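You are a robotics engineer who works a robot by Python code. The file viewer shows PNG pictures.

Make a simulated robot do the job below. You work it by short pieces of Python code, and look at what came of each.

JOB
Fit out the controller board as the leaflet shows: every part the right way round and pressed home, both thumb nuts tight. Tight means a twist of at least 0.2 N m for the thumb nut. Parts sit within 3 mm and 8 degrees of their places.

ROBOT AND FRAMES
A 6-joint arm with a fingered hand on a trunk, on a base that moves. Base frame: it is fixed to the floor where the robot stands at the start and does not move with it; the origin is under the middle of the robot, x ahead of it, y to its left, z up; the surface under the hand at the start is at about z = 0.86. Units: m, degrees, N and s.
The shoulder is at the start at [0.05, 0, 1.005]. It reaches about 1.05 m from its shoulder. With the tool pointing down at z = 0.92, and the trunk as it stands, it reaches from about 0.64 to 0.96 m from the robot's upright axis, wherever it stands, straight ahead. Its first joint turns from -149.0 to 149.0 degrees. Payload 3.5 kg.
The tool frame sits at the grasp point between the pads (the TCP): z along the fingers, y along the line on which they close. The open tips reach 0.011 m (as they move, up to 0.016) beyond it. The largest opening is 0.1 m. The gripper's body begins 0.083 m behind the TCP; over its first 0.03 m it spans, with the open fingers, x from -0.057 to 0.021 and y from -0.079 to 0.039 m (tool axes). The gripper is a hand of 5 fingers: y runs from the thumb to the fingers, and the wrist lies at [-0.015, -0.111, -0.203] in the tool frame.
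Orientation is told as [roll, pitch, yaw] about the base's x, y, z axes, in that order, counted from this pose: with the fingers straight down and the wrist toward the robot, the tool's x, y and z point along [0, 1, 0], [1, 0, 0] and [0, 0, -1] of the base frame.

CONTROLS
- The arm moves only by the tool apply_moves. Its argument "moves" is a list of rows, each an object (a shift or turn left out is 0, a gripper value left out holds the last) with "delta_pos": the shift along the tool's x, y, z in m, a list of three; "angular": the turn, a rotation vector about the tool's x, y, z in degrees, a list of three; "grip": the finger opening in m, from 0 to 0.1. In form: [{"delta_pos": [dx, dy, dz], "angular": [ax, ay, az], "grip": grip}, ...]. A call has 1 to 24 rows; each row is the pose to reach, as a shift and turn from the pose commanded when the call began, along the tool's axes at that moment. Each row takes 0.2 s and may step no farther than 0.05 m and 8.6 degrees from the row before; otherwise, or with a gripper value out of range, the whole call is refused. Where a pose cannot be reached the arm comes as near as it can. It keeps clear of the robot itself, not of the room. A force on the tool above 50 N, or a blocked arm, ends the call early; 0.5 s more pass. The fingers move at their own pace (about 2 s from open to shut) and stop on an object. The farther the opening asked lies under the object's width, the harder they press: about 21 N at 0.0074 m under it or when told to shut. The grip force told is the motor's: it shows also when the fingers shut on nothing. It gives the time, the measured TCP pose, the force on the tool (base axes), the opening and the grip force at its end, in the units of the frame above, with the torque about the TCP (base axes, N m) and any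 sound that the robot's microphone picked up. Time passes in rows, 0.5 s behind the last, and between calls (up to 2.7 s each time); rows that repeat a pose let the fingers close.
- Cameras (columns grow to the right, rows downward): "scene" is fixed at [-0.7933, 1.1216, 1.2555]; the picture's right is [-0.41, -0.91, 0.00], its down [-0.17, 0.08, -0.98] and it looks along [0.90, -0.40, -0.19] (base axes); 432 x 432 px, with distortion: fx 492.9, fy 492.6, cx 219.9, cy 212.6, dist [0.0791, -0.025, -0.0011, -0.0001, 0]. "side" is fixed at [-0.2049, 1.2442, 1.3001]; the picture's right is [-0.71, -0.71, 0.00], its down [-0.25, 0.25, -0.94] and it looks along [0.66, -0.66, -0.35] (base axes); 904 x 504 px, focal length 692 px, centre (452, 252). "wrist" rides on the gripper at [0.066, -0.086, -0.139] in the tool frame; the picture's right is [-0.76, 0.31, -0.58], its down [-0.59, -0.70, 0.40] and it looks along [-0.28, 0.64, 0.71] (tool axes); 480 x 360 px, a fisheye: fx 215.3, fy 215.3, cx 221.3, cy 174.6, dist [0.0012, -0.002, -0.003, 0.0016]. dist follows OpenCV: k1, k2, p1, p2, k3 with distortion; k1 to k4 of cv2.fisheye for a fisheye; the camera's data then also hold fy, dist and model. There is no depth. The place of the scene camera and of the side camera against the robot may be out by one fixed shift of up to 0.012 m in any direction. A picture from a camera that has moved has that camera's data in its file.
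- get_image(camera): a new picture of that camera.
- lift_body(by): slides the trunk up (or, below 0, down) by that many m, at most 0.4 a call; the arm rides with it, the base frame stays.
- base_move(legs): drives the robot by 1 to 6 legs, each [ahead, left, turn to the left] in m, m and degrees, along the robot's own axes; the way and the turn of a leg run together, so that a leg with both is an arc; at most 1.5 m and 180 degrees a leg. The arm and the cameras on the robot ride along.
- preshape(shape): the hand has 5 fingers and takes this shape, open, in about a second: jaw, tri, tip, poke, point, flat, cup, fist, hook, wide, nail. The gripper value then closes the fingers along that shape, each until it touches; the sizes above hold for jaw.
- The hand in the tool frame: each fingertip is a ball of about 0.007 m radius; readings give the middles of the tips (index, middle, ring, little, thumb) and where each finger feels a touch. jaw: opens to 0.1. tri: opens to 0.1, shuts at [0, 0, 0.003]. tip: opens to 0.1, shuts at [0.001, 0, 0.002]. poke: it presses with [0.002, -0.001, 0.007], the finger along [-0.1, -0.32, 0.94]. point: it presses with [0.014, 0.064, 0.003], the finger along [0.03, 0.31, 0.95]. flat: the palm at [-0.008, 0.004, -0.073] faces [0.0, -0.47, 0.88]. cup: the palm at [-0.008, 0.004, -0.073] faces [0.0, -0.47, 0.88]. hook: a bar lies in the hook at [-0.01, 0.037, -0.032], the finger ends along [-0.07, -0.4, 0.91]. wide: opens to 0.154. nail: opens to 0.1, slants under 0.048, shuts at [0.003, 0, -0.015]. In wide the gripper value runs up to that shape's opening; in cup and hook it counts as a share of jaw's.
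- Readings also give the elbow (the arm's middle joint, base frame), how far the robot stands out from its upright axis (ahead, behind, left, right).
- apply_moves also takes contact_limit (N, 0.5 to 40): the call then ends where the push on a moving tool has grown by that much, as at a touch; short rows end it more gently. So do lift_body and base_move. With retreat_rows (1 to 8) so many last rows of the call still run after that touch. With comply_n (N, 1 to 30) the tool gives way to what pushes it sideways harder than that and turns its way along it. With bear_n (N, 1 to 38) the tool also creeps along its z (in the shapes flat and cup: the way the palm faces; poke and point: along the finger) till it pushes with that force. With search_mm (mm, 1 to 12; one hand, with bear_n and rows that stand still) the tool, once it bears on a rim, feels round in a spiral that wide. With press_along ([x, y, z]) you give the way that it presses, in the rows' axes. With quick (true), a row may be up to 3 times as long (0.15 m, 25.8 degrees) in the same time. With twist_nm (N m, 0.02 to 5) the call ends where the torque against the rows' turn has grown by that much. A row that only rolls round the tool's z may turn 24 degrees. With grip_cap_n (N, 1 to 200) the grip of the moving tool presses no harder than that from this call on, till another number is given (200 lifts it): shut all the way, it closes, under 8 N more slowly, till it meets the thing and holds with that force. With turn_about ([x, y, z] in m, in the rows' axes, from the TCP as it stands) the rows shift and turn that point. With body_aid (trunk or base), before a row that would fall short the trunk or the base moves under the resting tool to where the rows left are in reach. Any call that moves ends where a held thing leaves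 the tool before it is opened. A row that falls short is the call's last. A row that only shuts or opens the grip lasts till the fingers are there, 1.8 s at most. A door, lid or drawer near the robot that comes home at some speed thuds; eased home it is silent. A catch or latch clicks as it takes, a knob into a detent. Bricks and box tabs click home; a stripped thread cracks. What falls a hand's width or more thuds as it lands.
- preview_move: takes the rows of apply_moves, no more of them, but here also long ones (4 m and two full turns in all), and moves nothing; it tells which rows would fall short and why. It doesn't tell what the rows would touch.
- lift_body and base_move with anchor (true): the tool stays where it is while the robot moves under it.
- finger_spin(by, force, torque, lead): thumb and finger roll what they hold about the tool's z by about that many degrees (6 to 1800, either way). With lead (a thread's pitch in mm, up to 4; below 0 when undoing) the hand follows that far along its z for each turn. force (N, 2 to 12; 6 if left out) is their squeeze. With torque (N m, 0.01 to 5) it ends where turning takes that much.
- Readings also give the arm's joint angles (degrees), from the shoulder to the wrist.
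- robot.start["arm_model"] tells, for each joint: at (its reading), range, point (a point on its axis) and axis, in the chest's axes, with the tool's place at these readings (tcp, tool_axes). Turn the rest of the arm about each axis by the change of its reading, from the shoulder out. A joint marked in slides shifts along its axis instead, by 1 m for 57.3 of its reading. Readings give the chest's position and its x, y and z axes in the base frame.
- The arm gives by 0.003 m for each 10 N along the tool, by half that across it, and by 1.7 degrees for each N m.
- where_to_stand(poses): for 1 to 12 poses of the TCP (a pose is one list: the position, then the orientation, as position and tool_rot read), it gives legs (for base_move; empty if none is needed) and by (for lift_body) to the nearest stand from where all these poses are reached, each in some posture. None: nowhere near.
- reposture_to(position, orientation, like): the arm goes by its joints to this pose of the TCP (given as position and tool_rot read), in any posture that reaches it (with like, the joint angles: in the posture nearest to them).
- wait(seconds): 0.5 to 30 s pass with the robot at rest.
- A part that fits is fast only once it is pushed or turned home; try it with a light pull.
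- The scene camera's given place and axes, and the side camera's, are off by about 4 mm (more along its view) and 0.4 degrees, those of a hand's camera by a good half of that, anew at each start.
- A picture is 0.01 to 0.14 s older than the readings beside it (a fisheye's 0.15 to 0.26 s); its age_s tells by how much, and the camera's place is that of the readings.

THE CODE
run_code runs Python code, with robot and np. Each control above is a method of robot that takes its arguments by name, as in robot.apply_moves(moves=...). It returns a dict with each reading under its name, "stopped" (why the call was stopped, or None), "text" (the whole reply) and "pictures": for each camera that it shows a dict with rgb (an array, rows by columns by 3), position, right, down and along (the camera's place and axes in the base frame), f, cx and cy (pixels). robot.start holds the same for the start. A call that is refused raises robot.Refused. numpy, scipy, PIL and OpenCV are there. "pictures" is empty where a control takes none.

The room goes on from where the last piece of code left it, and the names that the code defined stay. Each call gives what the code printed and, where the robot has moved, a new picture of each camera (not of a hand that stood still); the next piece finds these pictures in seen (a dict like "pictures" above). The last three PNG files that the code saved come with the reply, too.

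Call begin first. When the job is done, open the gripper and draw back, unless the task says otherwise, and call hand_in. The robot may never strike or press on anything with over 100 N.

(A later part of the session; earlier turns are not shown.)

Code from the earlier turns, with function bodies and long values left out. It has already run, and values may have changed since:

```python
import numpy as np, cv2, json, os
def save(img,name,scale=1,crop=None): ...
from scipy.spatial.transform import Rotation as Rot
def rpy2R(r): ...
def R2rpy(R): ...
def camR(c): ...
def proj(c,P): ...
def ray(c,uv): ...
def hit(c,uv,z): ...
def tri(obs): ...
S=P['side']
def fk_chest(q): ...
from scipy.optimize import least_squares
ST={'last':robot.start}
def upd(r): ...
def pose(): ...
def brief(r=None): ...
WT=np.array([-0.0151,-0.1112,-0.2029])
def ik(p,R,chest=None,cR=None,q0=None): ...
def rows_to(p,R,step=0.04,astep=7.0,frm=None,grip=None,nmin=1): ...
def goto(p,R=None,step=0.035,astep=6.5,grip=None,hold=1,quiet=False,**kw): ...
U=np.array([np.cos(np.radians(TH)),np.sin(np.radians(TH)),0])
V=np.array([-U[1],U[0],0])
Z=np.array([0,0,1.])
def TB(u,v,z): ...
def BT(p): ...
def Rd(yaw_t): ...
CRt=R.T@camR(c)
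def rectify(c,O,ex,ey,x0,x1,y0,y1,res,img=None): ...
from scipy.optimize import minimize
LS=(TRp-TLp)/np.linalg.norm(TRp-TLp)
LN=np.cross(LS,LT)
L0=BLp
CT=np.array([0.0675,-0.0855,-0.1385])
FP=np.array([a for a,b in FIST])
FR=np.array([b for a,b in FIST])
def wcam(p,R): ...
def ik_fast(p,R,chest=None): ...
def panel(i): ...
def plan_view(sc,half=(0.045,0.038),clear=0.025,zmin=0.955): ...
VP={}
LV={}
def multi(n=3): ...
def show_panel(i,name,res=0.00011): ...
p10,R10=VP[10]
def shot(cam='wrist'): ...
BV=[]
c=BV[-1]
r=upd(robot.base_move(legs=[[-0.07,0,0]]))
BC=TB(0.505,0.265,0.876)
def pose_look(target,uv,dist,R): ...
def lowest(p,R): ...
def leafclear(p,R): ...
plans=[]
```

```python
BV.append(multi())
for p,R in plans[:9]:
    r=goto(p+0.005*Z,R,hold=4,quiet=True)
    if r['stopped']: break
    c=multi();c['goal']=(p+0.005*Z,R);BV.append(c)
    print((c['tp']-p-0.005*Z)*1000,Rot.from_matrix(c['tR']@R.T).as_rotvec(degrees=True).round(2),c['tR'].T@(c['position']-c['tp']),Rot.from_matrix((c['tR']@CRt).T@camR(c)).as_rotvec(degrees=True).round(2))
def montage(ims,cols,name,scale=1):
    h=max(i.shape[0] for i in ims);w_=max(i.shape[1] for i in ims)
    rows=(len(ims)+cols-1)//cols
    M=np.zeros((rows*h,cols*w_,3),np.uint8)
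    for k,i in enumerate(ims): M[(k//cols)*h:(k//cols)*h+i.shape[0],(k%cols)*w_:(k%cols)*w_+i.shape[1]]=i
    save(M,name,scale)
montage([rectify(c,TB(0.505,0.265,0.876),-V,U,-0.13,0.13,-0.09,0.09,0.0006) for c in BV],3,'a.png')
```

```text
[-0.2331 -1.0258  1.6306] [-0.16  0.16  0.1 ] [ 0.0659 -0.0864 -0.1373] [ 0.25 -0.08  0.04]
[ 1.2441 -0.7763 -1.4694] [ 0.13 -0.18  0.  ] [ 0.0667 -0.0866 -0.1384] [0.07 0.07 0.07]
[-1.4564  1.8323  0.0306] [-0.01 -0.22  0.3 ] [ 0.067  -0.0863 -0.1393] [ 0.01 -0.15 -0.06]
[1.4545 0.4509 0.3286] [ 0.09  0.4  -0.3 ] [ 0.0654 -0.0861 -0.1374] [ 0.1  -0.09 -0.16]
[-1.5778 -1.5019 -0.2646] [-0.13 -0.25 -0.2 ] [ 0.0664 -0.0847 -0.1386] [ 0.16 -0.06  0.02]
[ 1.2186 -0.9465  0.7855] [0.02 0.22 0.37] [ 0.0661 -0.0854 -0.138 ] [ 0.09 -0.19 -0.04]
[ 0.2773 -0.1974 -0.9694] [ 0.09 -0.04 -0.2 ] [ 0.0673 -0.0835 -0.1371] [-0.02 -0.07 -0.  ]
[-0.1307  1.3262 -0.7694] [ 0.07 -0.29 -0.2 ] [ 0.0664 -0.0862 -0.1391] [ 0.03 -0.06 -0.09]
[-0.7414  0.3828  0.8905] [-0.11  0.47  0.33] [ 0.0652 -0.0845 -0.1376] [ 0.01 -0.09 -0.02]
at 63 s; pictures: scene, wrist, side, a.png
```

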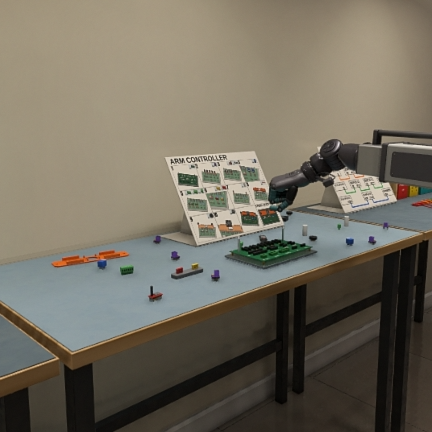

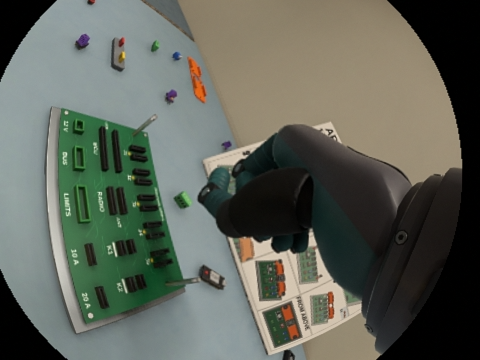

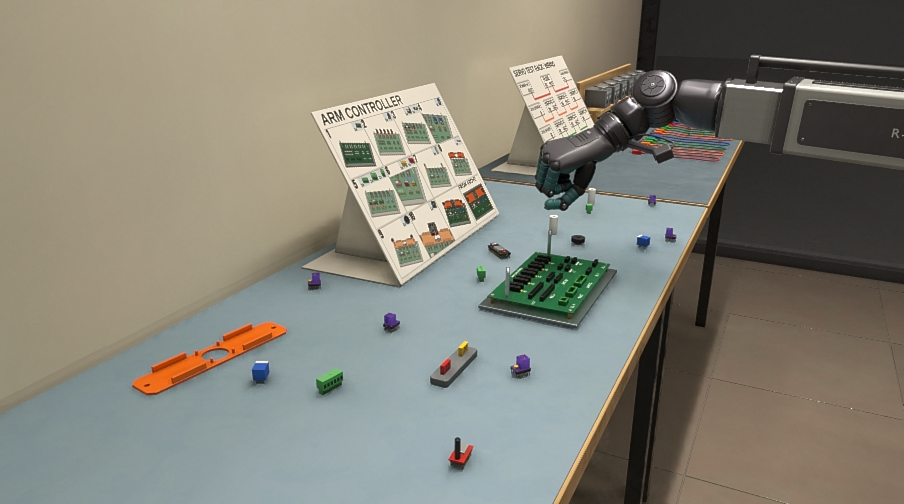

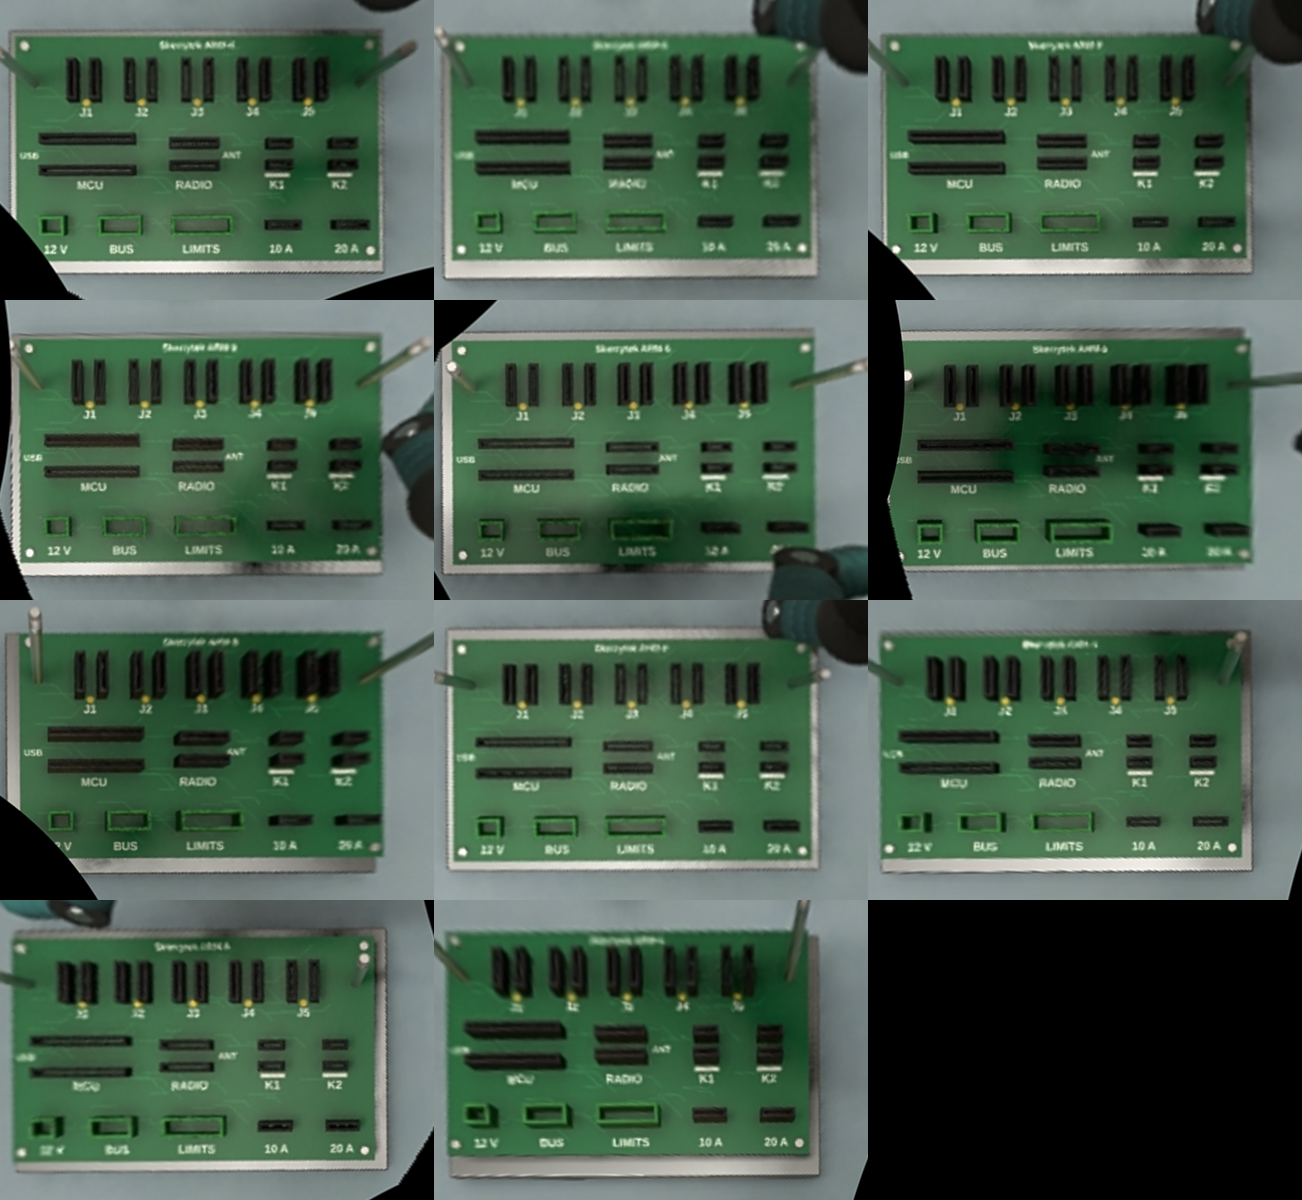

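```python
ZP=0.879
O0=TB(0.505,0.265,ZP)
RES=0.00025
def white(img):
    g=img.astype(np.float32)[...,0]
    return g
def rect_f(c,O,ex,ey,cx,cy,hx,hy,res,img):
    nx=int(round(hx/res));ny=int(round(hy/res))
    X,Y=np.meshgrid(cx+np.arange(-nx,nx+1)*res,cy-np.arange(-ny,ny+1)*res)
    uv=proj(c,O+X.reshape(-1,1)*ex+Y.reshape(-1,1)*ey).reshape(X.shape+(2,)).astype(np.float32)
    return cv2.remap(img,uv[...,0],uv[...,1],cv2.INTER_CUBIC),uv
def wmap(rgb):
    g=rgb[...,0].astype(np.float32)*0.6+rgb[...,2].astype(np.float32)*0.4
    bg=cv2.medianBlur(g.astype(np.uint8),15).astype(np.float32)
    return np.clip(g-bg-4,0,None)
save(rectify(BV[0],O0,-V,U,-0.13,0.13,-0.09,0.09,0.0002),'a.png')
save(rectify(BV[7],O0,-V,U,-0.13,0.13,-0.09,0.09,0.0002),'b.png')
```

```text
at 63 s; pictures: a.png, b.png
```

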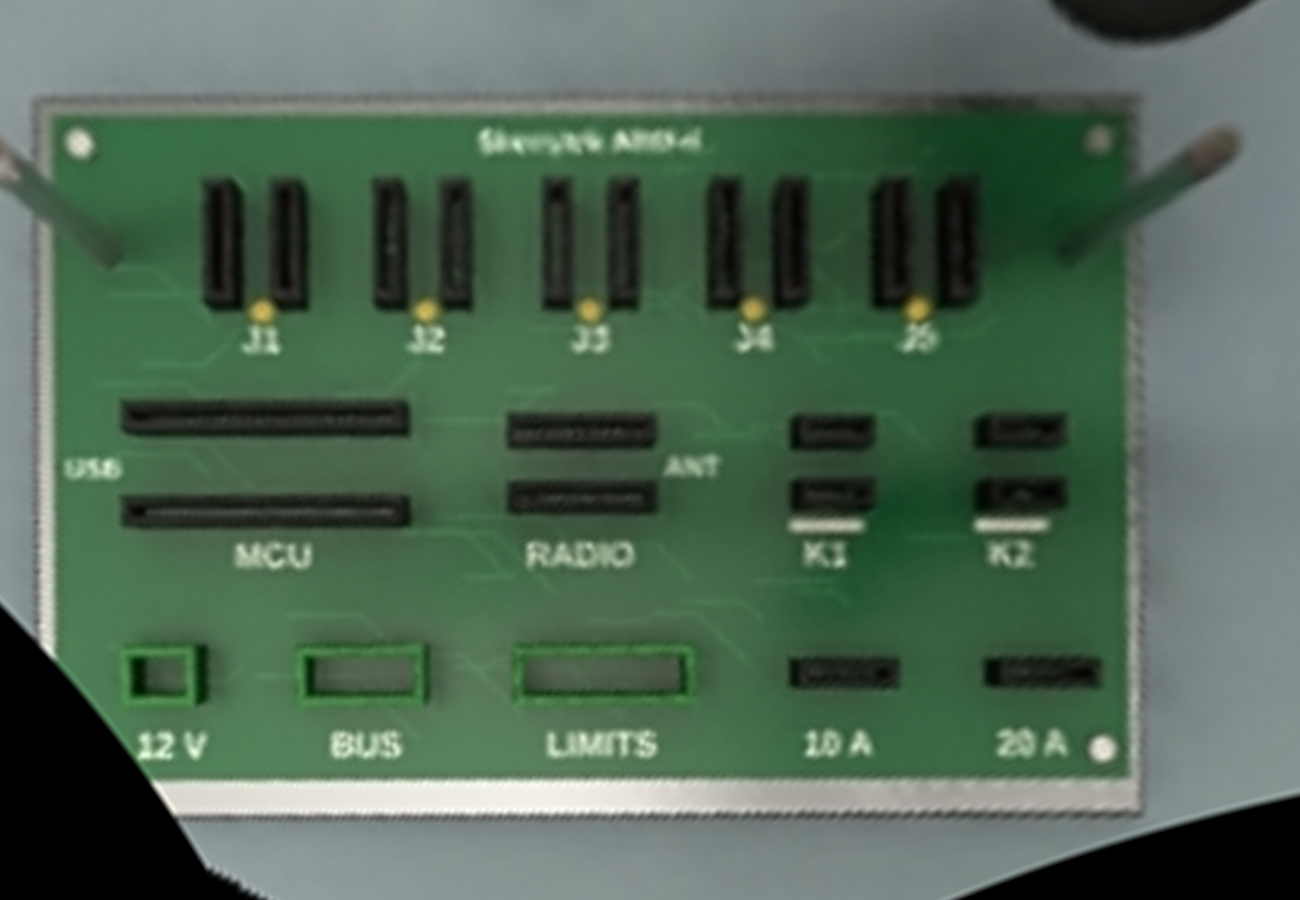

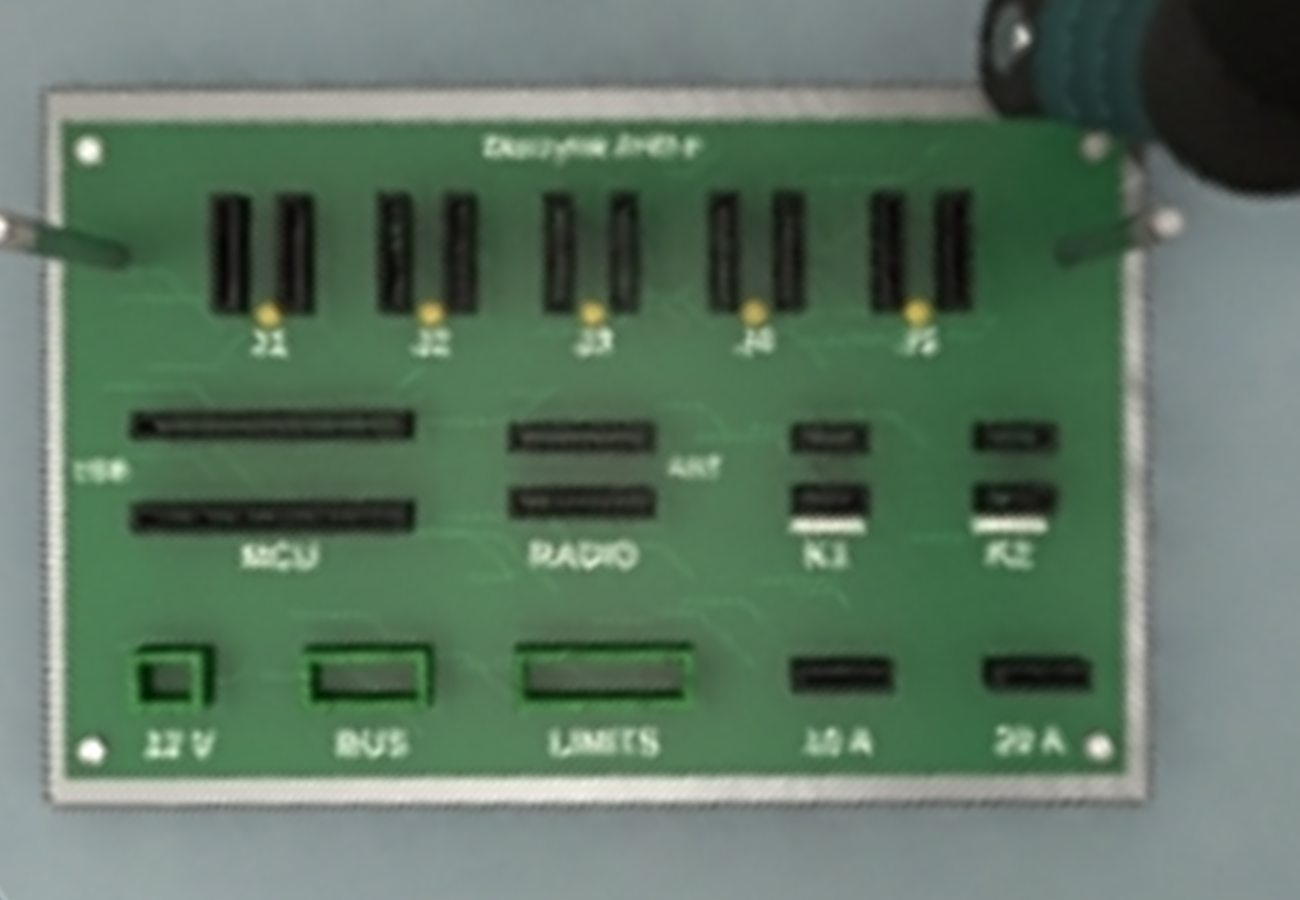

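```python
FE={'sTL':(88,150,4,4),'sTR':(1094,146,4,4),'sBL':(91,749,4,4),'sBR':(1099,746,4,4),
'J1':(268,331,6,8),'J2':(430,331,6,8),'J3':(592,330,6,8),'J4':(754,330,6,8),'J5':(917,329,6,8),
'ANT':(695,466,8,5),'MCU':(280,557,10,5),'RADIO':(584,555,13,5),'K1':(828,543,9,8),'K2':(1010,543,9,8),
'12V':(180,744,9,5),'BUS':(372,743,9,5),'LIM':(605,743,13,5),'10A':(838,742,9,5),'20A':(1030,741,8,5),'brand':(594,147,24,4)}
names=list(FE)
FXY={k:np.array([(v[0]-650)*0.0002,(450-v[1])*0.0002]) for k,v in FE.items()}
EX,EY=-V,U
wm=wmap(BV[7]['rgb'])
TPL={k:rect_f(BV[7],O0,EX,EY,*FXY[k],FE[k][2]/1000,FE[k][3]/1000,RES,wm)[0] for k in names}
def subpix(m):
    iy,ix=np.unravel_index(np.argmax(m),m.shape)
    dx=dy=0
    if 0<ix<m.shape[1]-1: dx=0.5*(m[iy,ix-1]-m[iy,ix+1])/(m[iy,ix-1]-2*m[iy,ix]+m[iy,ix+1]-1e-9)
    if 0<iy<m.shape[0]-1: dy=0.5*(m[iy-1,ix]-m[iy+1,ix])/(m[iy-1,ix]-2*m[iy,ix]+m[iy+1,ix]-1e-9)
    edge=not(0<ix<m.shape[1]-1 and 0<iy<m.shape[0]-1)
    return ix+dx,iy+dy,(m[iy,ix] if not edge else 0)
def match(c,O,ex,ey,FX,srch=0.006,thr=0.72,wm=None,skip=()):
    wm=wmap(c['rgb']) if wm is None else wm
    out={}
    for k in names:
        if k in skip: continue
        T=TPL[k];hx=(T.shape[1]-1)/2*RES;hy=(T.shape[0]-1)/2*RES
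        uv0=proj(c,O+FX[k][0]*ex+FX[k][1]*ey)[0]
        if not(5<uv0[0]<475 and 5<uv0[1]<355 and np.hypot(uv0[0]-221,uv0[1]-175)<232): continue
        I,uv=rect_f(c,O,ex,ey,*FX[k],hx+srch,hy+srch,RES,wm)
        m=cv2.matchTemplate(I,T,cv2.TM_CCOEFF_NORMED)
        x,y,s=subpix(m)
        if s<thr: continue
        dx=(x-(m.shape[1]-1)/2)*RES;dy=-(y-(m.shape[0]-1)/2)*RES
        out[k]=(proj(c,O+(FX[k][0]+dx)*ex+(FX[k][1]+dy)*ey)[0],s)
    return out
OBS=[match(c,O0,EX,EY,FXY) for c in BV]
print([len(o) for o in OBS])
def camwith(c,dp,dr):
    d=dict(c);M=Rot.from_rotvec(dr).as_matrix()@camR(c)
    d['position']=np.array(c['position'])+dp;d['right'],d['down'],d['along']=M.T
    return d
def ba(views,obs,sp=0.001,sr=0.1):
    n=len(views);nf=len(names)
    def unp(x): return x[:6],x[6],x[7:7+2*nf].reshape(nf,2),x[7+2*nf],x[8+2*nf:].reshape(n,6)
    def cams(x):
        he,z,xy,zs,cp=unp(x);out=[]
        for c,d in zip(views,cp):
            M=camR(c);out.append(camwith(c,M@he[:3]+d[:3],M@he[3:]+d[3:]))
        return out
    def f(x):
        he,z,xy,zs,cp=unp(x);res=[]
        P3=O0+xy[:,:1]*EX+xy[:,1:]*EY+z*Z;P3[:4,2]+=zs
        for c,o in zip(cams(x),obs):
            idx=[names.index(k) for k in o]
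            e=(proj(c,P3[idx])-np.array([o[k][0] for k in o])).ravel()/0.2
            res.append(np.sign(e)*np.sqrt(2*4*(np.sqrt(1+e*e/4)-1)))
        res.append((cp[:,:3]/sp).ravel());res.append((cp[:,3:]/np.radians(sr)).ravel())
        res.append(he[:3]/0.003);res.append(he[3:]/np.radians(0.4))
        return np.concatenate(res)
    x0=np.r_[np.zeros(7),np.array([FXY[k] for k in names]).ravel(),0,np.zeros(6*n)]
    s=least_squares(f,x0,x_scale=1e-3)
    cov=np.linalg.inv(s.jac.T@s.jac)
    return unp(s.x),cams(s.x),s,np.sqrt(np.diag(cov))
(he,z,xy,zs,cp),BVc,s,sd=ba(BV,OBS)
print('he',he[:3]*1000,np.degrees(he[3:]),'sd',sd[:3]*1000,np.degrees(sd[3:6]),'z',ZP+z,sd[6],zs)
print(np.c_[cp[:,:3]*1000,np.degrees(cp[:,3:])].round(2));print(np.sqrt(np.mean(s.fun**2)))
```

```text
[19, 20, 19, 20, 19, 18, 18, 20, 20, 20, 19]
he [-1.4536 -0.4237 -1.0399] [-0.0889  0.232  -0.0149] sd [1.137  0.7103 1.8254] [0.1439 0.0873 0.1388] z 0.8814902484420042 0.0013659314491389686 0.0006001786652395461
[[ 0.42 -0.36 -1.22  0.    0.01  0.08]
 [ 0.8   0.06 -0.28 -0.01 -0.02 -0.03]
 [-0.02  0.62  0.89 -0.02  0.02  0.01]
 [ 0.21  0.69  0.19 -0.03 -0.03  0.01]
 [-0.16 -0.43 -0.84  0.04 -0.05 -0.07]
 [-0.03  0.28  0.07 -0.05 -0.06 -0.01]
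 [-0.39 -0.63 -0.18 -0.08 -0.04 -0.02]
 [-0.29  0.36  0.76  0.04  0.03 -0.  ]
 [ 0.28 -1.01  0.19  0.    0.07  0.04]
 [-0.1   0.69 -0.28 -0.01  0.   -0.03]
 [-0.72 -0.28  0.71 -0.04 -0.04  0.02]]
0.7860599684036825
at 63 s; pictures: none, as the robot has not moved
```

```python
goto(TB(0.53,0.22,1.02),Rd(0),quiet=True)
def grip(w,n=1,quiet=True,**kw):
    r=upd(robot.apply_moves(moves=[{'grip':float(w)}]*n,**kw))
    if not quiet or r['stopped']: brief(r)
    return r
TIPS={};ims=[];sims=[]
for sh in ('tip','tri','nail'):
    r=upd(robot.preshape(shape=sh));TIPS[sh]=[]
    for wd in (0.06,0.045,0.035,0.025,0.018,0.012,0.006,0.0):
        r=grip(wd,2)
        TIPS[sh].append((r['width'],np.array(r['fingertips'])))
        print(sh,wd,r['width'],(np.array(r['fingertips'])*1000).round(1).tolist())
        if wd in(0.035,0.012):
            ims.append(shot()['rgb'][90:330,140:380]);sims.append(shot('side')['rgb'][40:220,470:650])
montage(ims,3,'a.png',1.8);montage(sims,3,'b.png',2.2)
```

```text
tip 0.06 0.0604 [[-0.6, 36.2, 4.5], [-8.9, -11.3, -32.3], [-23.8, -16.5, -40.4], [-34.3, -16.1, -48.3], [0.4, -38.0, 3.3]]
tip 0.045 0.0444 [[-0.5, 28.9, 4.2], [-9.4, -11.9, -32.1], [-23.8, -16.5, -40.4], [-32.9, -15.5, -49.3], [0.3, -30.1, 3.4]]
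tip 0.035 0.0363 [[-0.3, 23.9, 4.6], [-8.3, -11.9, -33.1], [-23.8, -16.5, -40.4], [-33.1, -16.2, -48.3], [0.4, -24.5, 2.6]]
tip 0.025 0.0261 [[0.6, 19.2, 4.1], [-8.3, -11.9, -33.1], [-23.6, -16.7, -40.6], [-33.3, -16.1, -49.6], [-0.6, -20.4, 3.2]]
tip 0.018 0.0161 [[0.0, 16.2, 2.7], [-7.8, -10.8, -33.0], [-23.4, -17.0, -40.8], [-34.1, -16.1, -48.1], [-0.3, -15.8, 3.1]]
tip 0.012 0.019 [[1.4, 13.4, 2.8], [-9.4, -12.1, -32.5], [-23.4, -17.0, -40.8], [-32.5, -15.8, -49.3], [-0.1, -13.9, 3.7]]
tip 0.006 0.0157 [[2.8, 10.3, 2.4], [-9.4, -12.1, -32.5], [-23.9, -17.2, -41.8], [-33.7, -16.2, -48.2], [0.6, -9.8, 3.4]]
tip 0.0 0.0003 [[0.1, 10.0, 1.4], [-9.0, -11.0, -32.4], [-23.9, -17.2, -41.8], [-32.9, -16.0, -48.7], [0.0, -8.4, 4.6]]
tri 0.06 0.0603 [[8.7, 36.8, 4.1], [-9.0, 36.6, 4.3], [-23.9, -17.2, -41.8], [-32.9, -16.0, -48.7], [-0.5, -38.0, 3.9]]
tri 0.045 0.045 [[9.1, 29.5, 3.7], [-9.0, 29.3, 4.1], [-23.9, -17.2, -41.8], [-32.9, -16.0, -48.7], [-0.1, -31.4, 2.8]]
tri 0.035 0.0361 [[9.4, 23.9, 4.2], [-8.2, 25.3, 3.5], [-23.9, -17.2, -41.8], [-32.9, -16.0, -48.7], [-0.5, -25.6, 3.1]]
tri 0.025 0.0244 [[9.2, 18.7, 4.5], [-9.3, 19.8, 4.0], [-23.9, -17.2, -41.8], [-32.9, -15.5, -48.2], [-0.1, -20.8, 2.7]]
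tri 0.018 0.0176 [[9.1, 17.7, 3.7], [-9.3, 16.0, 3.7], [-23.9, -17.2, -41.8], [-33.7, -16.4, -49.4], [0.1, -15.1, 3.4]]
tri 0.012 0.0114 [[8.2, 13.3, 3.4], [-9.0, 11.5, 2.9], [-24.3, -17.3, -41.6], [-32.9, -16.0, -50.0], [-0.5, -8.9, 2.1]]
tri 0.006 0.0073 [[8.7, 11.7, 3.3], [-8.4, 9.5, 2.5], [-24.3, -17.3, -40.3], [-33.5, -16.9, -49.2], [-0.1, -10.1, 3.0]]
tri 0.0 0.0001 [[9.0, 3.6, 1.5], [-8.3, 1.9, 2.3], [-23.4, -17.2, -43.9], [-32.0, -17.0, -51.2], [1.3, -2.5, 1.8]]
nail 0.06 0.0598 [[1.0, 36.5, -4.7], [-9.5, -12.5, -32.4], [-23.7, -17.0, -41.6], [-32.8, -15.8, -49.1], [-0.1, -37.3, -5.4]]
nail 0.045 0.0449 [[0.8, 30.4, -14.0], [-9.5, -12.5, -32.4], [-24.1, -17.5, -40.6], [-33.0, -14.7, -49.2], [0.9, -28.6, -13.1]]
nail 0.035 0.0345 [[1.9, 25.4, -14.2], [-7.8, -12.6, -31.9], [-23.6, -17.2, -40.9], [-34.4, -16.0, -48.9], [2.4, -25.0, -15.3]]
nail 0.025 0.0248 [[2.3, 18.7, -13.9], [-8.9, -10.7, -32.2], [-23.6, -17.2, -40.9], [-33.4, -15.9, -49.3], [3.1, -20.4, -14.9]]
nail 0.018 0.0181 [[3.1, 15.9, -13.3], [-9.3, -12.1, -32.8], [-23.6, -17.2, -40.9], [-33.4, -15.9, -49.3], [3.0, -16.6, -14.8]]
nail 0.012 0.0119 [[5.1, 13.3, -14.7], [-9.2, -10.7, -31.3], [-23.2, -16.4, -40.6], [-33.1, -15.1, -48.5], [3.3, -13.8, -14.6]]
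nail 0.006 0.0061 [[3.9, 9.9, -14.8], [-9.0, -11.6, -32.4], [-23.7, -16.8, -39.5], [-33.2, -16.9, -48.6], [2.9, -11.0, -15.4]]
nail 0.0 0.0 [[5.0, 6.6, -15.6], [-9.0, -11.6, -32.4], [-23.7, -16.8, -39.5], [-33.2, -16.9, -48.6], [2.2, -7.1, -15.4]]
at 101 s; pictures: scene, wrist, side, a.png, b.png
```

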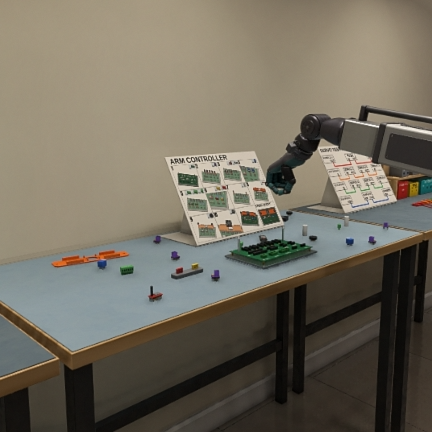

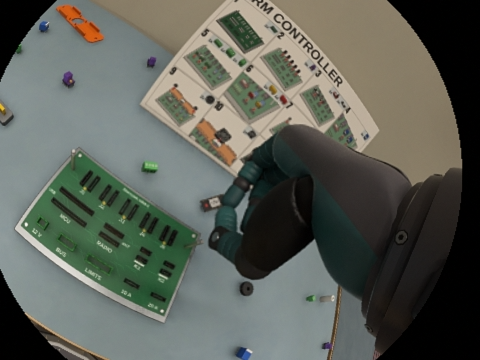

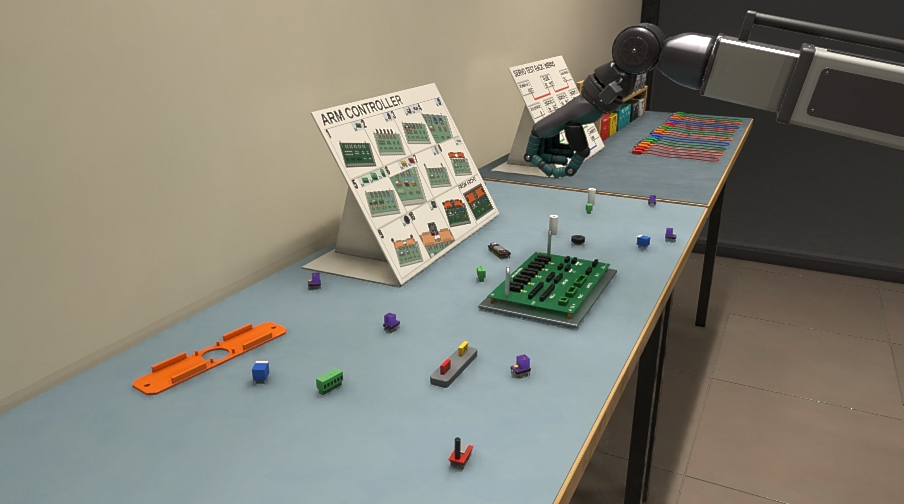

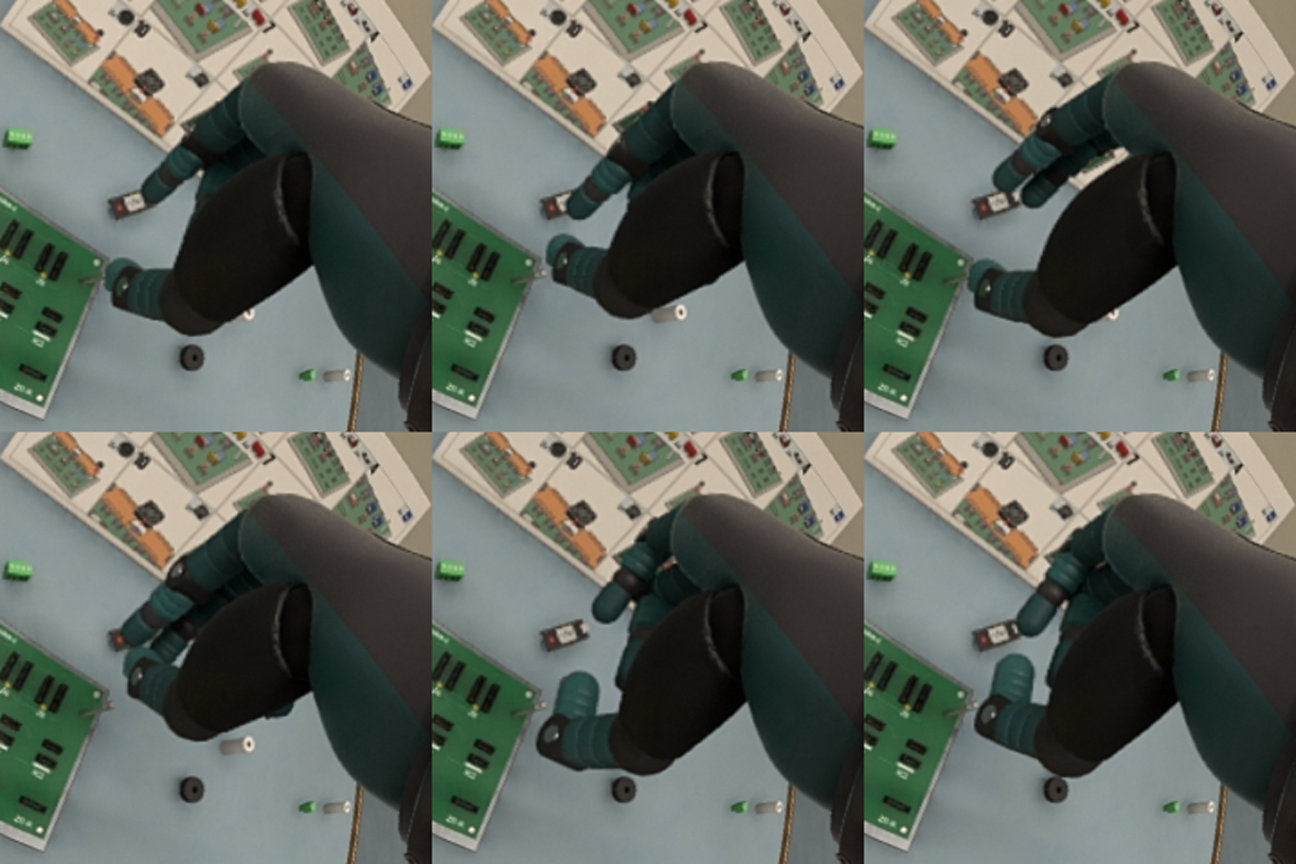

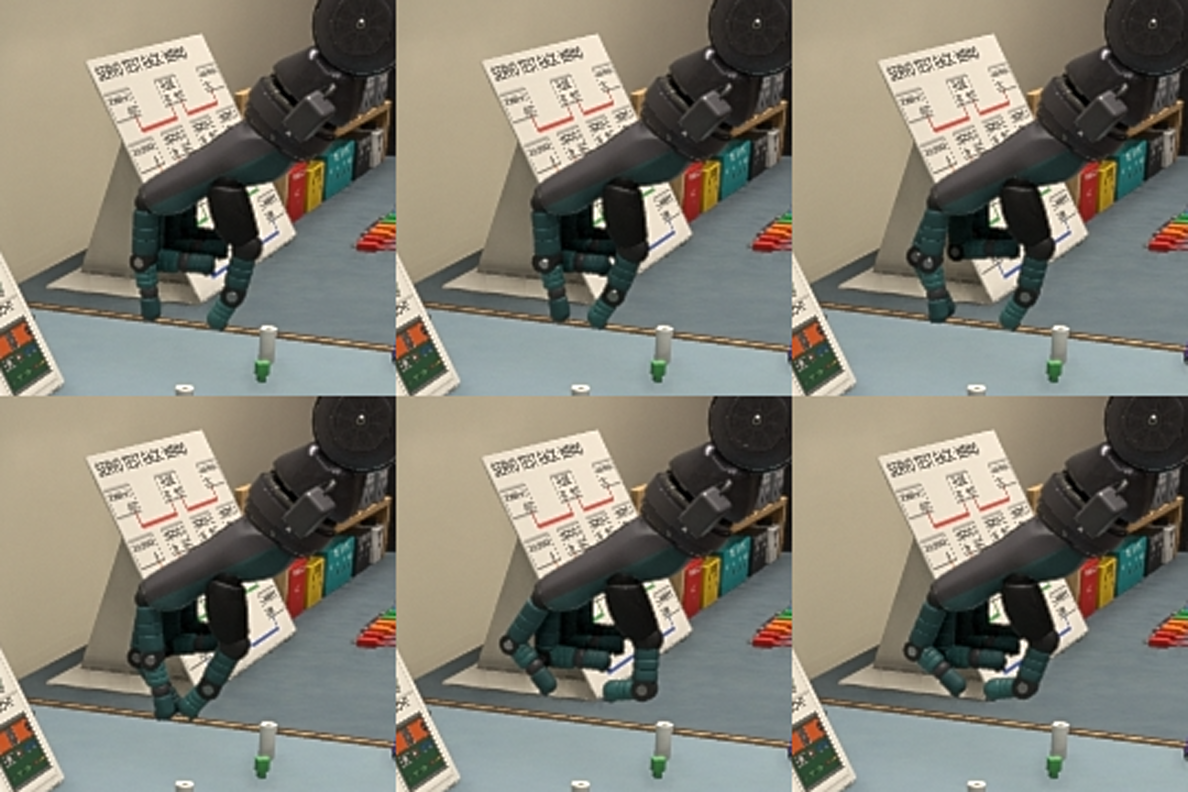

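```python
HE=he.copy()
def cal(c):
    M=camR(c);return camwith(c,M@HE[:3],M@HE[3:])
def look(n=3): return cal(multi(n))
r=upd(robot.preshape(shape='fist'))
def plan_close(tgt,vdir,zmin,seeds=(-60,0,60),wv=3.0):
    # vdir: wanted direction from camera to target
    vdir=np.array(vdir,float);vdir/=np.linalg.norm(vdir);best=None
    for sd in seeds:
        def unpack(x): return x[:3],Rot.from_rotvec(x[3:]).as_matrix()@Rd(sd)
        def cost(x):
            p,R=unpack(x);c=wcam(p,R);uv=proj(c,tgt)[0]
            d=tgt-c['position'];dist=np.linalg.norm(d)
            pts=p+FP@R.T
            pen=np.sum(np.maximum(0,zmin-(pts[:,2]-FR))**2)*1e5
            ins=((pts-L0)@LS>-0.08)&((pts-L0)@LS<0.48)
            pen+=np.sum(ins*np.maximum(0,0.03-((pts-L0)@LN-FR))**2)*1e5
            pen+=np.sum(np.maximum(0,pts@U+FR-0.92)**2)*1e5
            pen+=(max(0,np.hypot(uv[0]-221,uv[1]-175)-180)**2+max(0,50-uv[1])**2+max(0,uv[1]-310)**2+max(0,uv[0]-150)**2)*0.005
            L,a,dd,sh=ik_fast(p,R)
            pen+=(max(0,0.5-L)**2+max(0,L-0.79)**2)*1e4+max(0,a-108)**2*0.02+max(0,30-a)**2*0.02
            pen+=max(0,1.03-(p+R@WT)[2])**2*1e4
            return np.log(dist)+wv*np.sum((d/dist-vdir)**2)+pen+0.05*x[3:]@x[3:]
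        s=minimize(cost,np.r_[pose_look(tgt,(110,180),0.22,Rd(sd)),0,0,0],method='BFGS')
        p,R=unpack(s.x);q,m=ik(p,R)
        if m>3 and (best is None or s.fun<best[0]): best=(s.fun,p,R,q)
    f,p,R,q=best;c=wcam(p,R);d=tgt-c['position']
    print('plan',BT(p),R2rpy(R).round(0),'dist',np.linalg.norm(d).round(3),BT(d/np.linalg.norm(d)).round(2),proj(c,tgt).round(0),q.round(0))
    return p,R
def travel(p,R,zs=0.99,**kw):
    p0,Ra=pose()
    if lowest(p0,Ra)<zs-0.005: goto(p0+(zs-lowest(p0,Ra))*Z,Ra,quiet=True,hold=0)
    pu=p+max(0,zs-lowest(p,R))*Z
    r=goto(pu,R,quiet=True,hold=0)
    if r['stopped']: return r
    return goto(p,R,step=0.025,hold=3,**kw)
def pinview(c,tgt,half=0.03,n=600,up=Z):
    d=tgt-c['position'];d/=np.linalg.norm(d)
    ex=np.cross(d,up);ex/=np.linalg.norm(ex);ey=np.cross(ex,d)
    return rectify(c,tgt,ex,ey,-half,half,-half,half,2*half/n)[:n,:n]
for nm,uvs in {'purple2':(391,322),'purple3':(521,365),'purple1':(315,281)}.items(): print(nm,BT(hit(S,uvs,0.872)))
t=hit(BVc[0],(61,53),0.875)[0];print(BT(t))
pl=[plan_close(t,TB(*v),0.905) for v in [(0,0,-1),(0.7,0.3,-0.6),(0,-0.8,-0.6)]]
```

```text
purple2 [[0.6653 0.5044 0.872 ]]
purple3 [[0.4606 0.5357 0.872 ]]
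purple1 [[0.8491 0.432  0.872 ]]
[0.6582 0.5006 0.875 ]
plan [0.6291 0.3804 0.9049] [-18.  -0. -31.] dist 0.142 [ 0.02 -0.1  -1.  ] [[ 45. 216.]] [-23.  88.   0.  18. -40. -92.  67.]
plan [0.7712 0.432  0.9379] [-68.   4.  60.] dist 0.079 [ 0.67  0.13 -0.73] [[95. 49.]] [-24.  83.   0.  17. -65. -36.  -7.]
plan [0.7261 0.4269 0.9405] [-44. -27.  18.] dist 0.108 [ 0.28 -0.67 -0.69] [[ 72. 276.]] [-28.  83.   0.  18. -78. -63.  52.]
at 102 s; pictures: scene, wrist, side
```

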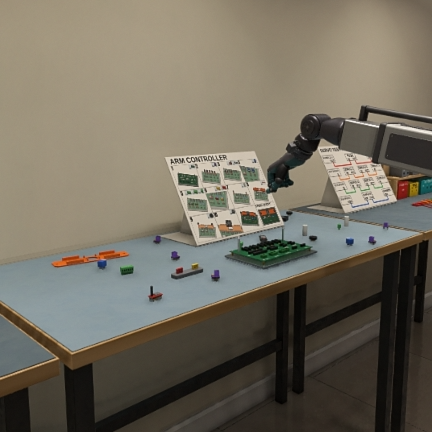

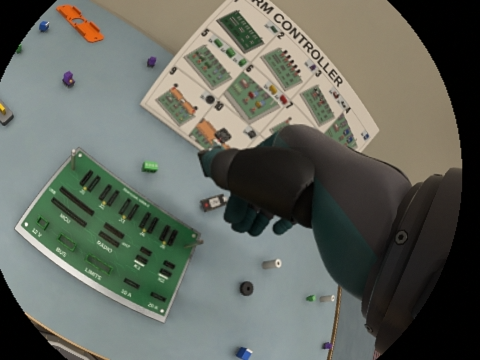

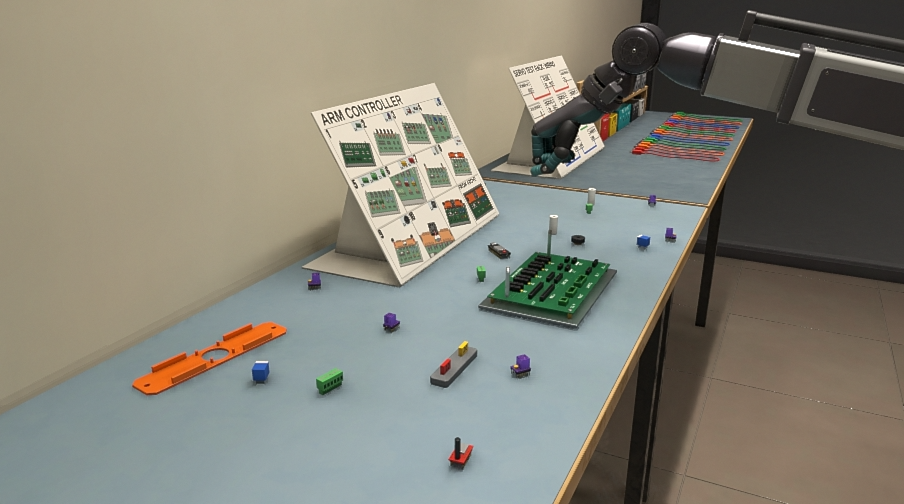

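```python
print(ST['last']['text'])
r=upd(robot.preshape(shape='jaw'));r=upd(robot.preshape(shape='fist'));print(r['fingertips'])
t=tri([(S,(521,365)),(BVc[10],(82,41))]);print(BT(t[0]),t[1]);t=t[0]
pl=[plan_close(t,TB(*v),0.908) for v in [(0,0,-1),(0.7,0.3,-0.6),(0,-0.8,-0.6)]]
```

```text
time_s: 102.2
position: [0.4319, 0.3763, 1.0204]
tool_rot: [0.0, -0.3, 18.4]
wrist_force: [0.1, -0.1, -0.3]
ft_torque: [-0.01, -0.03, -0.03]
width: 0.0
grasp_force: 0.1
shape: fist
fingertips: [[0.0042, -0.0152, -0.0399], [-0.0093, -0.0173, -0.0379], [-0.0241, -0.0213, -0.0455], [-0.0352, -0.0172, -0.0471], [0.0209, 0.0215, -0.0162]]
joint angles: [-1.1, 100.0, 0.0, 4.7, -0.8, -62.8, 1.6]
elbow: [0.2404, 0.2922, 1.2063]
trunk travel left (down, up): [-0.621, 0.089]
robot x, y, heading: [-0.2349, 0.1242, 18.8]
stands out: [0.756, 0.337, 0.316, 0.31]
chest position: [-0.2383, 0.1235, 1.1252]
chest axes: [[0.9473, 0.3203, 0.0006], [-0.3203, 0.9473, -0.0007], [-0.0008, 0.0005, 1.0]]
[[0.0043, -0.0161, -0.0428], [-0.0091, -0.0181, -0.0419], [-0.0229, -0.0207, -0.0448], [-0.0351, -0.0173, -0.0476], [0.0212, 0.0197, -0.0177]]
[0.4573 0.5385 0.8727] [array([1.6, 1.1]), array([ 1.5, -0. ])]
plan [0.5796 0.5508 0.9091] [-20.   0.  79.] dist 0.145 [ 0.11  0.04 -0.99] [[ 45. 213.]] [-25.  88.   0.  11.   9. -48. -45.]
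plan [0.5707 0.4685 0.9306] [-60.  -3.  64.] dist 0.088 [ 0.64  0.26 -0.72] [[85. 57.]] [-32.  82.   0.   7. -65. -36.   5.]
plan [0.5136 0.4331 0.9284] [-61.  -0.   8.] dist 0.088 [ 0.   -0.7  -0.72] [[ 43. 202.]] [-37.  83.   0.  14. -67. -93.  28.]
at 105 s; pictures: scene, wrist, side
```

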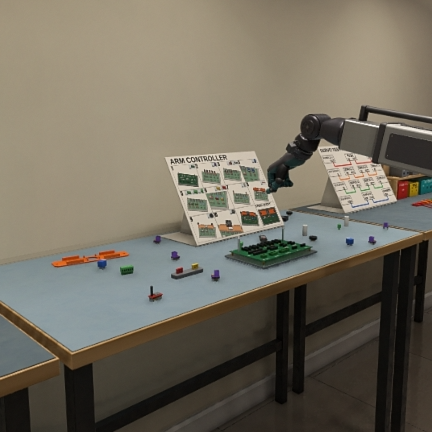

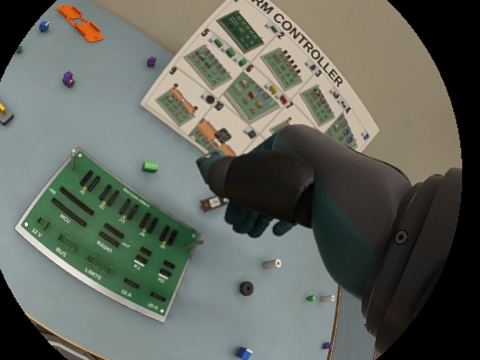

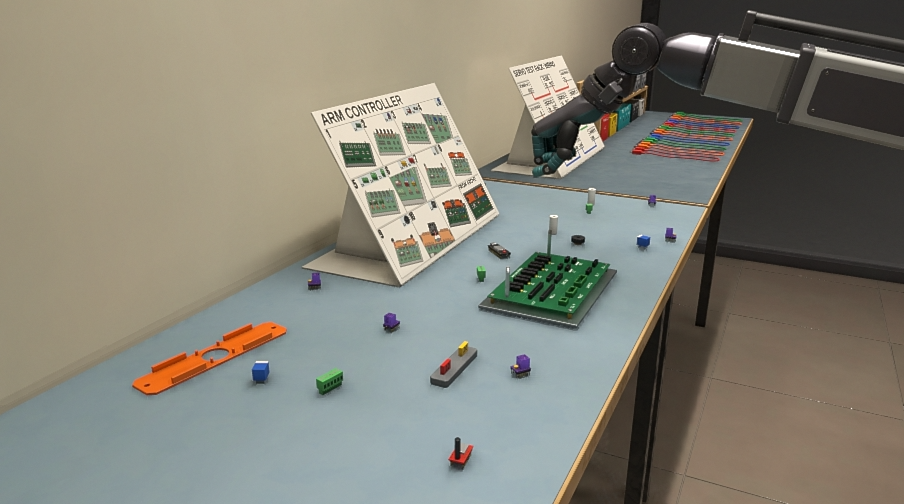

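```python
ZP=ZP+z;O1=TB(0.505,0.265,ZP)
FXY2={k:xy[i] for i,k in enumerate(names)}
for k in names: print(k,(FXY2[k]*1000).round(1),end='; ')
# board direction from labels
import numpy.linalg as la
def ang(ks):
    A=np.array([FXY2[k] for k in ks]);return np.degrees(np.polyfit(A[:,0],A[:,1],1)[0])
print('\n',ang(['J1','J2','J3','J4','J5']),ang(['12V','BUS','LIM','10A','20A']),ang(['sTL','sTR']),ang(['sBL','sBR']))
montage([rectify(c,TB(0.505,0.265,0.93),-V,U,-0.13,0.13,0.0,0.08,0.0004) for c in BVc],2,'a.png')
```

```text
sTL [-112.7   59. ]; sTR [87.1 59.5]; sBL [-112.1  -59.7]; sBR [ 87.9 -59.5]; J1 [-77.  23.]; J2 [-45.  23.]; J3 [-12.8  23.1]; J4 [19.5 23.2]; J5 [51.8 23.5]; ANT [ 7.6 -3.8]; MCU [-74.8 -21.8]; RADIO [-14.4 -21.4]; K1 [ 34.1 -19.1]; K2 [ 70.5 -19.1]; 12V [-94.8 -58.9]; BUS [-56.7 -58.8]; LIM [-10.3 -58.9]; 10A [ 36.  -58.6]; 20A [ 74.4 -58.6]; brand [-12.2  59.6]; 
 0.1864501086629035 0.11019589608319472 0.15305693619916172 0.07357083519976047
at 105 s; pictures: a.png
```

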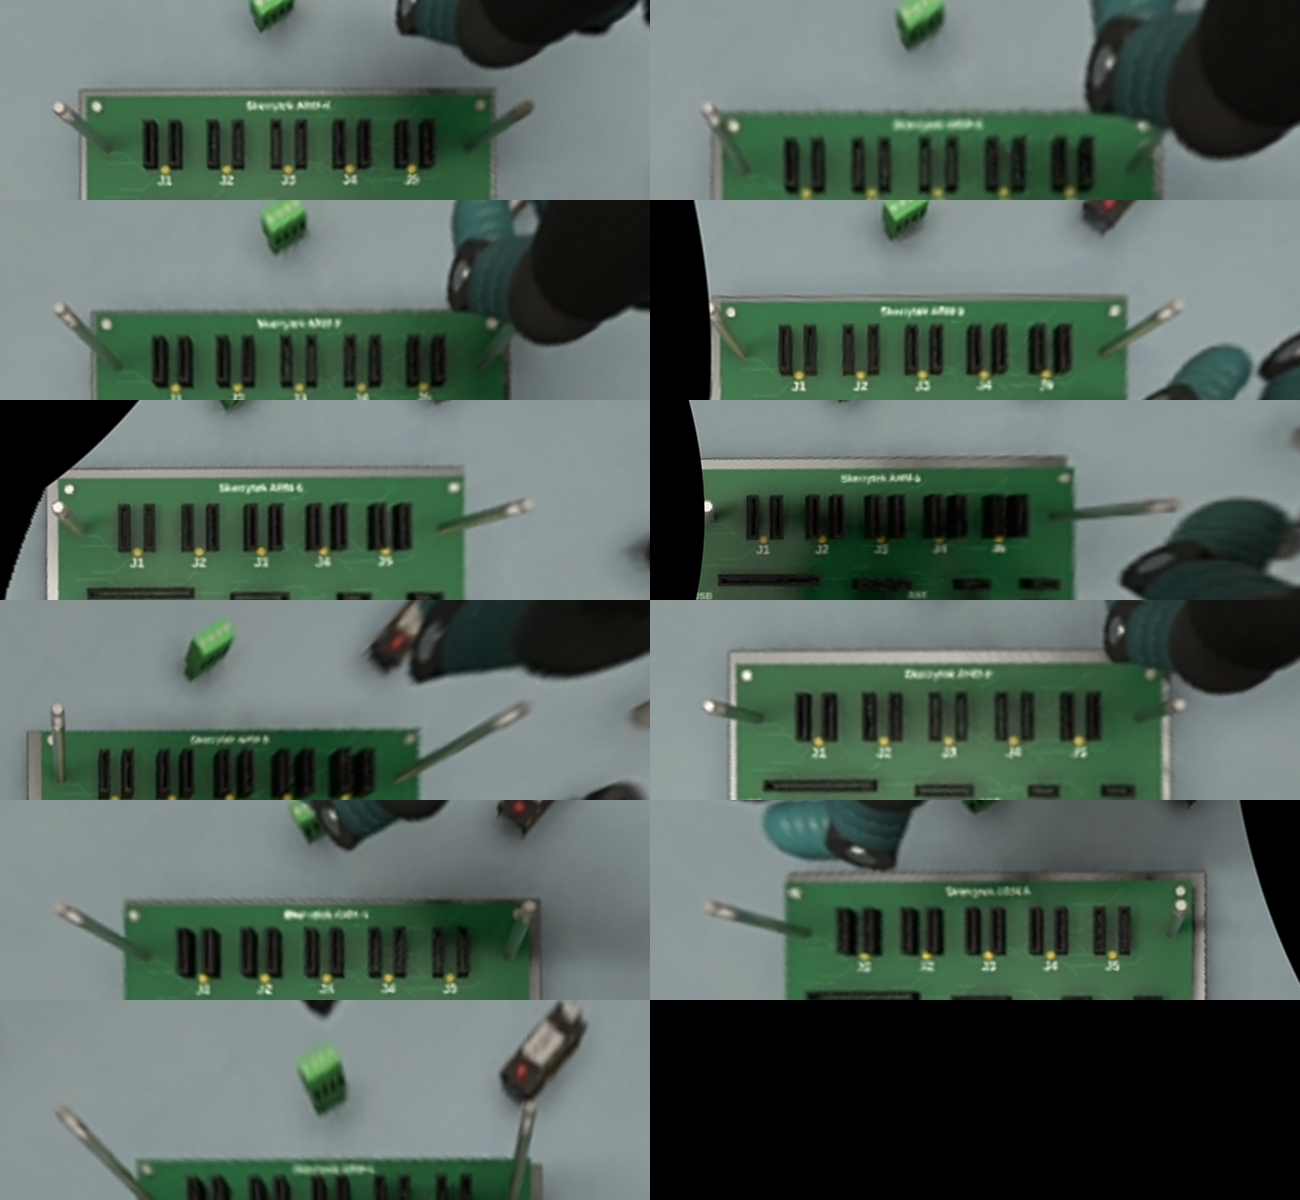

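```python
a=np.radians(0.12)
BX=np.cos(a)*EX+np.sin(a)*EY;BY=-np.sin(a)*EX+np.cos(a)*EY
BO=O1-0.0125*EX-0.0002*EY
def BB(x,y,z=0): return BO+(x*BX+y*BY+z*Z)/1000
def toB(p):
    d=np.array(p)-BO;return np.stack([d@BX,d@BY,d@Z],-1)*1000
FB={k:toB(O1+v[0]*EX+v[1]*EY)[:2]/1000 for k,v in FXY2.items()}
def F3(k): return BO+FB[k][0]*BX+FB[k][1]*BY+(0.0006*Z if k[0]=='s' else 0)
def refine(c,skip=(),verbose=False,sp=0.0012,sr=0.08):
    wm=wmap(c['rgb']);c1=c
    for it,sr_ in enumerate((0.005,0.002)):
        o=match(c1,BO,BX,BY,FB,srch=sr_,wm=wm,skip=skip)
        if len(o)<3:
            print('few features',list(o));return c
        P3=np.array([F3(k) for k in o]);uv=np.array([o[k][0] for k in o])
        def f(x):
            e=(proj(camwith(c,x[:3],x[3:]),P3)-uv).ravel()/0.2
            return np.r_[np.sign(e)*np.sqrt(4*np.log1p(e*e/4)),x[:3]/sp,x[3:]/np.radians(sr)]
        s=least_squares(f,np.zeros(6) if it==0 else s.x,x_scale=1e-3,loss='linear') if it else least_squares(lambda x:np.r_[(proj(camwith(c,x[:3],x[3:]),P3)-uv).ravel()/0.3,x[:3]/sp,x[3:]/np.radians(sr)],np.zeros(6),x_scale=1e-3,loss='soft_l1')
        c1=camwith(c,s.x[:3],s.x[3:])
    e=la.norm(proj(c1,P3)-uv,axis=1)
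    if verbose: print('refine n',len(o),'shift',(s.x[:3]*1000).round(2),np.degrees(s.x[3:]).round(2),'med err',np.median(e).round(2),'out',[k for k,x in zip(o,e) if x>0.7])
    return c1
STUDS=[BB(-94,37.7,47.5),BB(94,37.7,47.5)]
def studclear(p,R):
    out=1
    for s_ in STUDS:
        for dz in(0,0.02,0.04):
            q=R.T@(s_-dz*Z-p)
            d=la.norm(np.maximum(0,np.maximum(np.array([-0.058,-0.053,-0.127])-q,q-np.array([0.028,0.04,-0.009]))))
            out=min(out,d,(la.norm(FP[8:]-q,axis=1)-FR[8:]).min())
    return out
print([round(studclear(*x),3) for x in pl])
DV=[]
for p,R in pl:
    if studclear(p,R)<0.015: continue
    travel(p,R);DV.append(look())
montage([pinview(c,t,0.02,430,up=U if i==0 else Z) for i,c in enumerate(DV)],3,'a.png')
```

```text
[np.float64(0.121), np.float64(0.061), np.float64(0.057)]
time_s=108.7 position=[0.371, 0.7085, 0.9087] tool_rot=[-20.1, -0.2, 78.5] wrist_force=[-0.4, -0.3, -0.7] ft_torque=[-0.03, 0.02, 0.0] width=0.0 grasp_force=0.1 joint angles=[-25.5, 88.3, 0.0, 11.2, 9.0, -47.5, -44.6] | mean force: [0.54, 0.07, -0.69] | joints allow a turn about the tool's z of: [150.0, -80.0]
time_s=113.3 position=[0.3899, 0.6282, 0.9307] tool_rot=[-60.6, -2.9, 63.9] wrist_force=[0.7, 0.0, -0.7] ft_torque=[-0.03, -0.01, 0.01] width=0.0 grasp_force=0.1 joint angles=[-31.9, 81.4, 0.0, 6.8, -65.5, -35.9, 5.9] | mean force: [0.16, -0.24, -0.33] | joints allow a turn about the tool's z of: [160.0, -170.0]
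time_s=118.1 position=[0.3473, 0.573, 0.9294] tool_rot=[-61.1, -0.2, 8.3] wrist_force=[-0.4, 0.4, 0.4] ft_torque=[-0.03, -0.02, 0.0] width=0.0 grasp_force=0.0 joint angles=[-36.8, 83.2, 0.0, 13.5, -66.7, -93.2, 27.3] | mean force: [0.14, 0.38, -0.35] | joints allow a turn about the tool's z of: [50.0, -80.0]
at 118 s; pictures: scene, wrist, side, a.png
```

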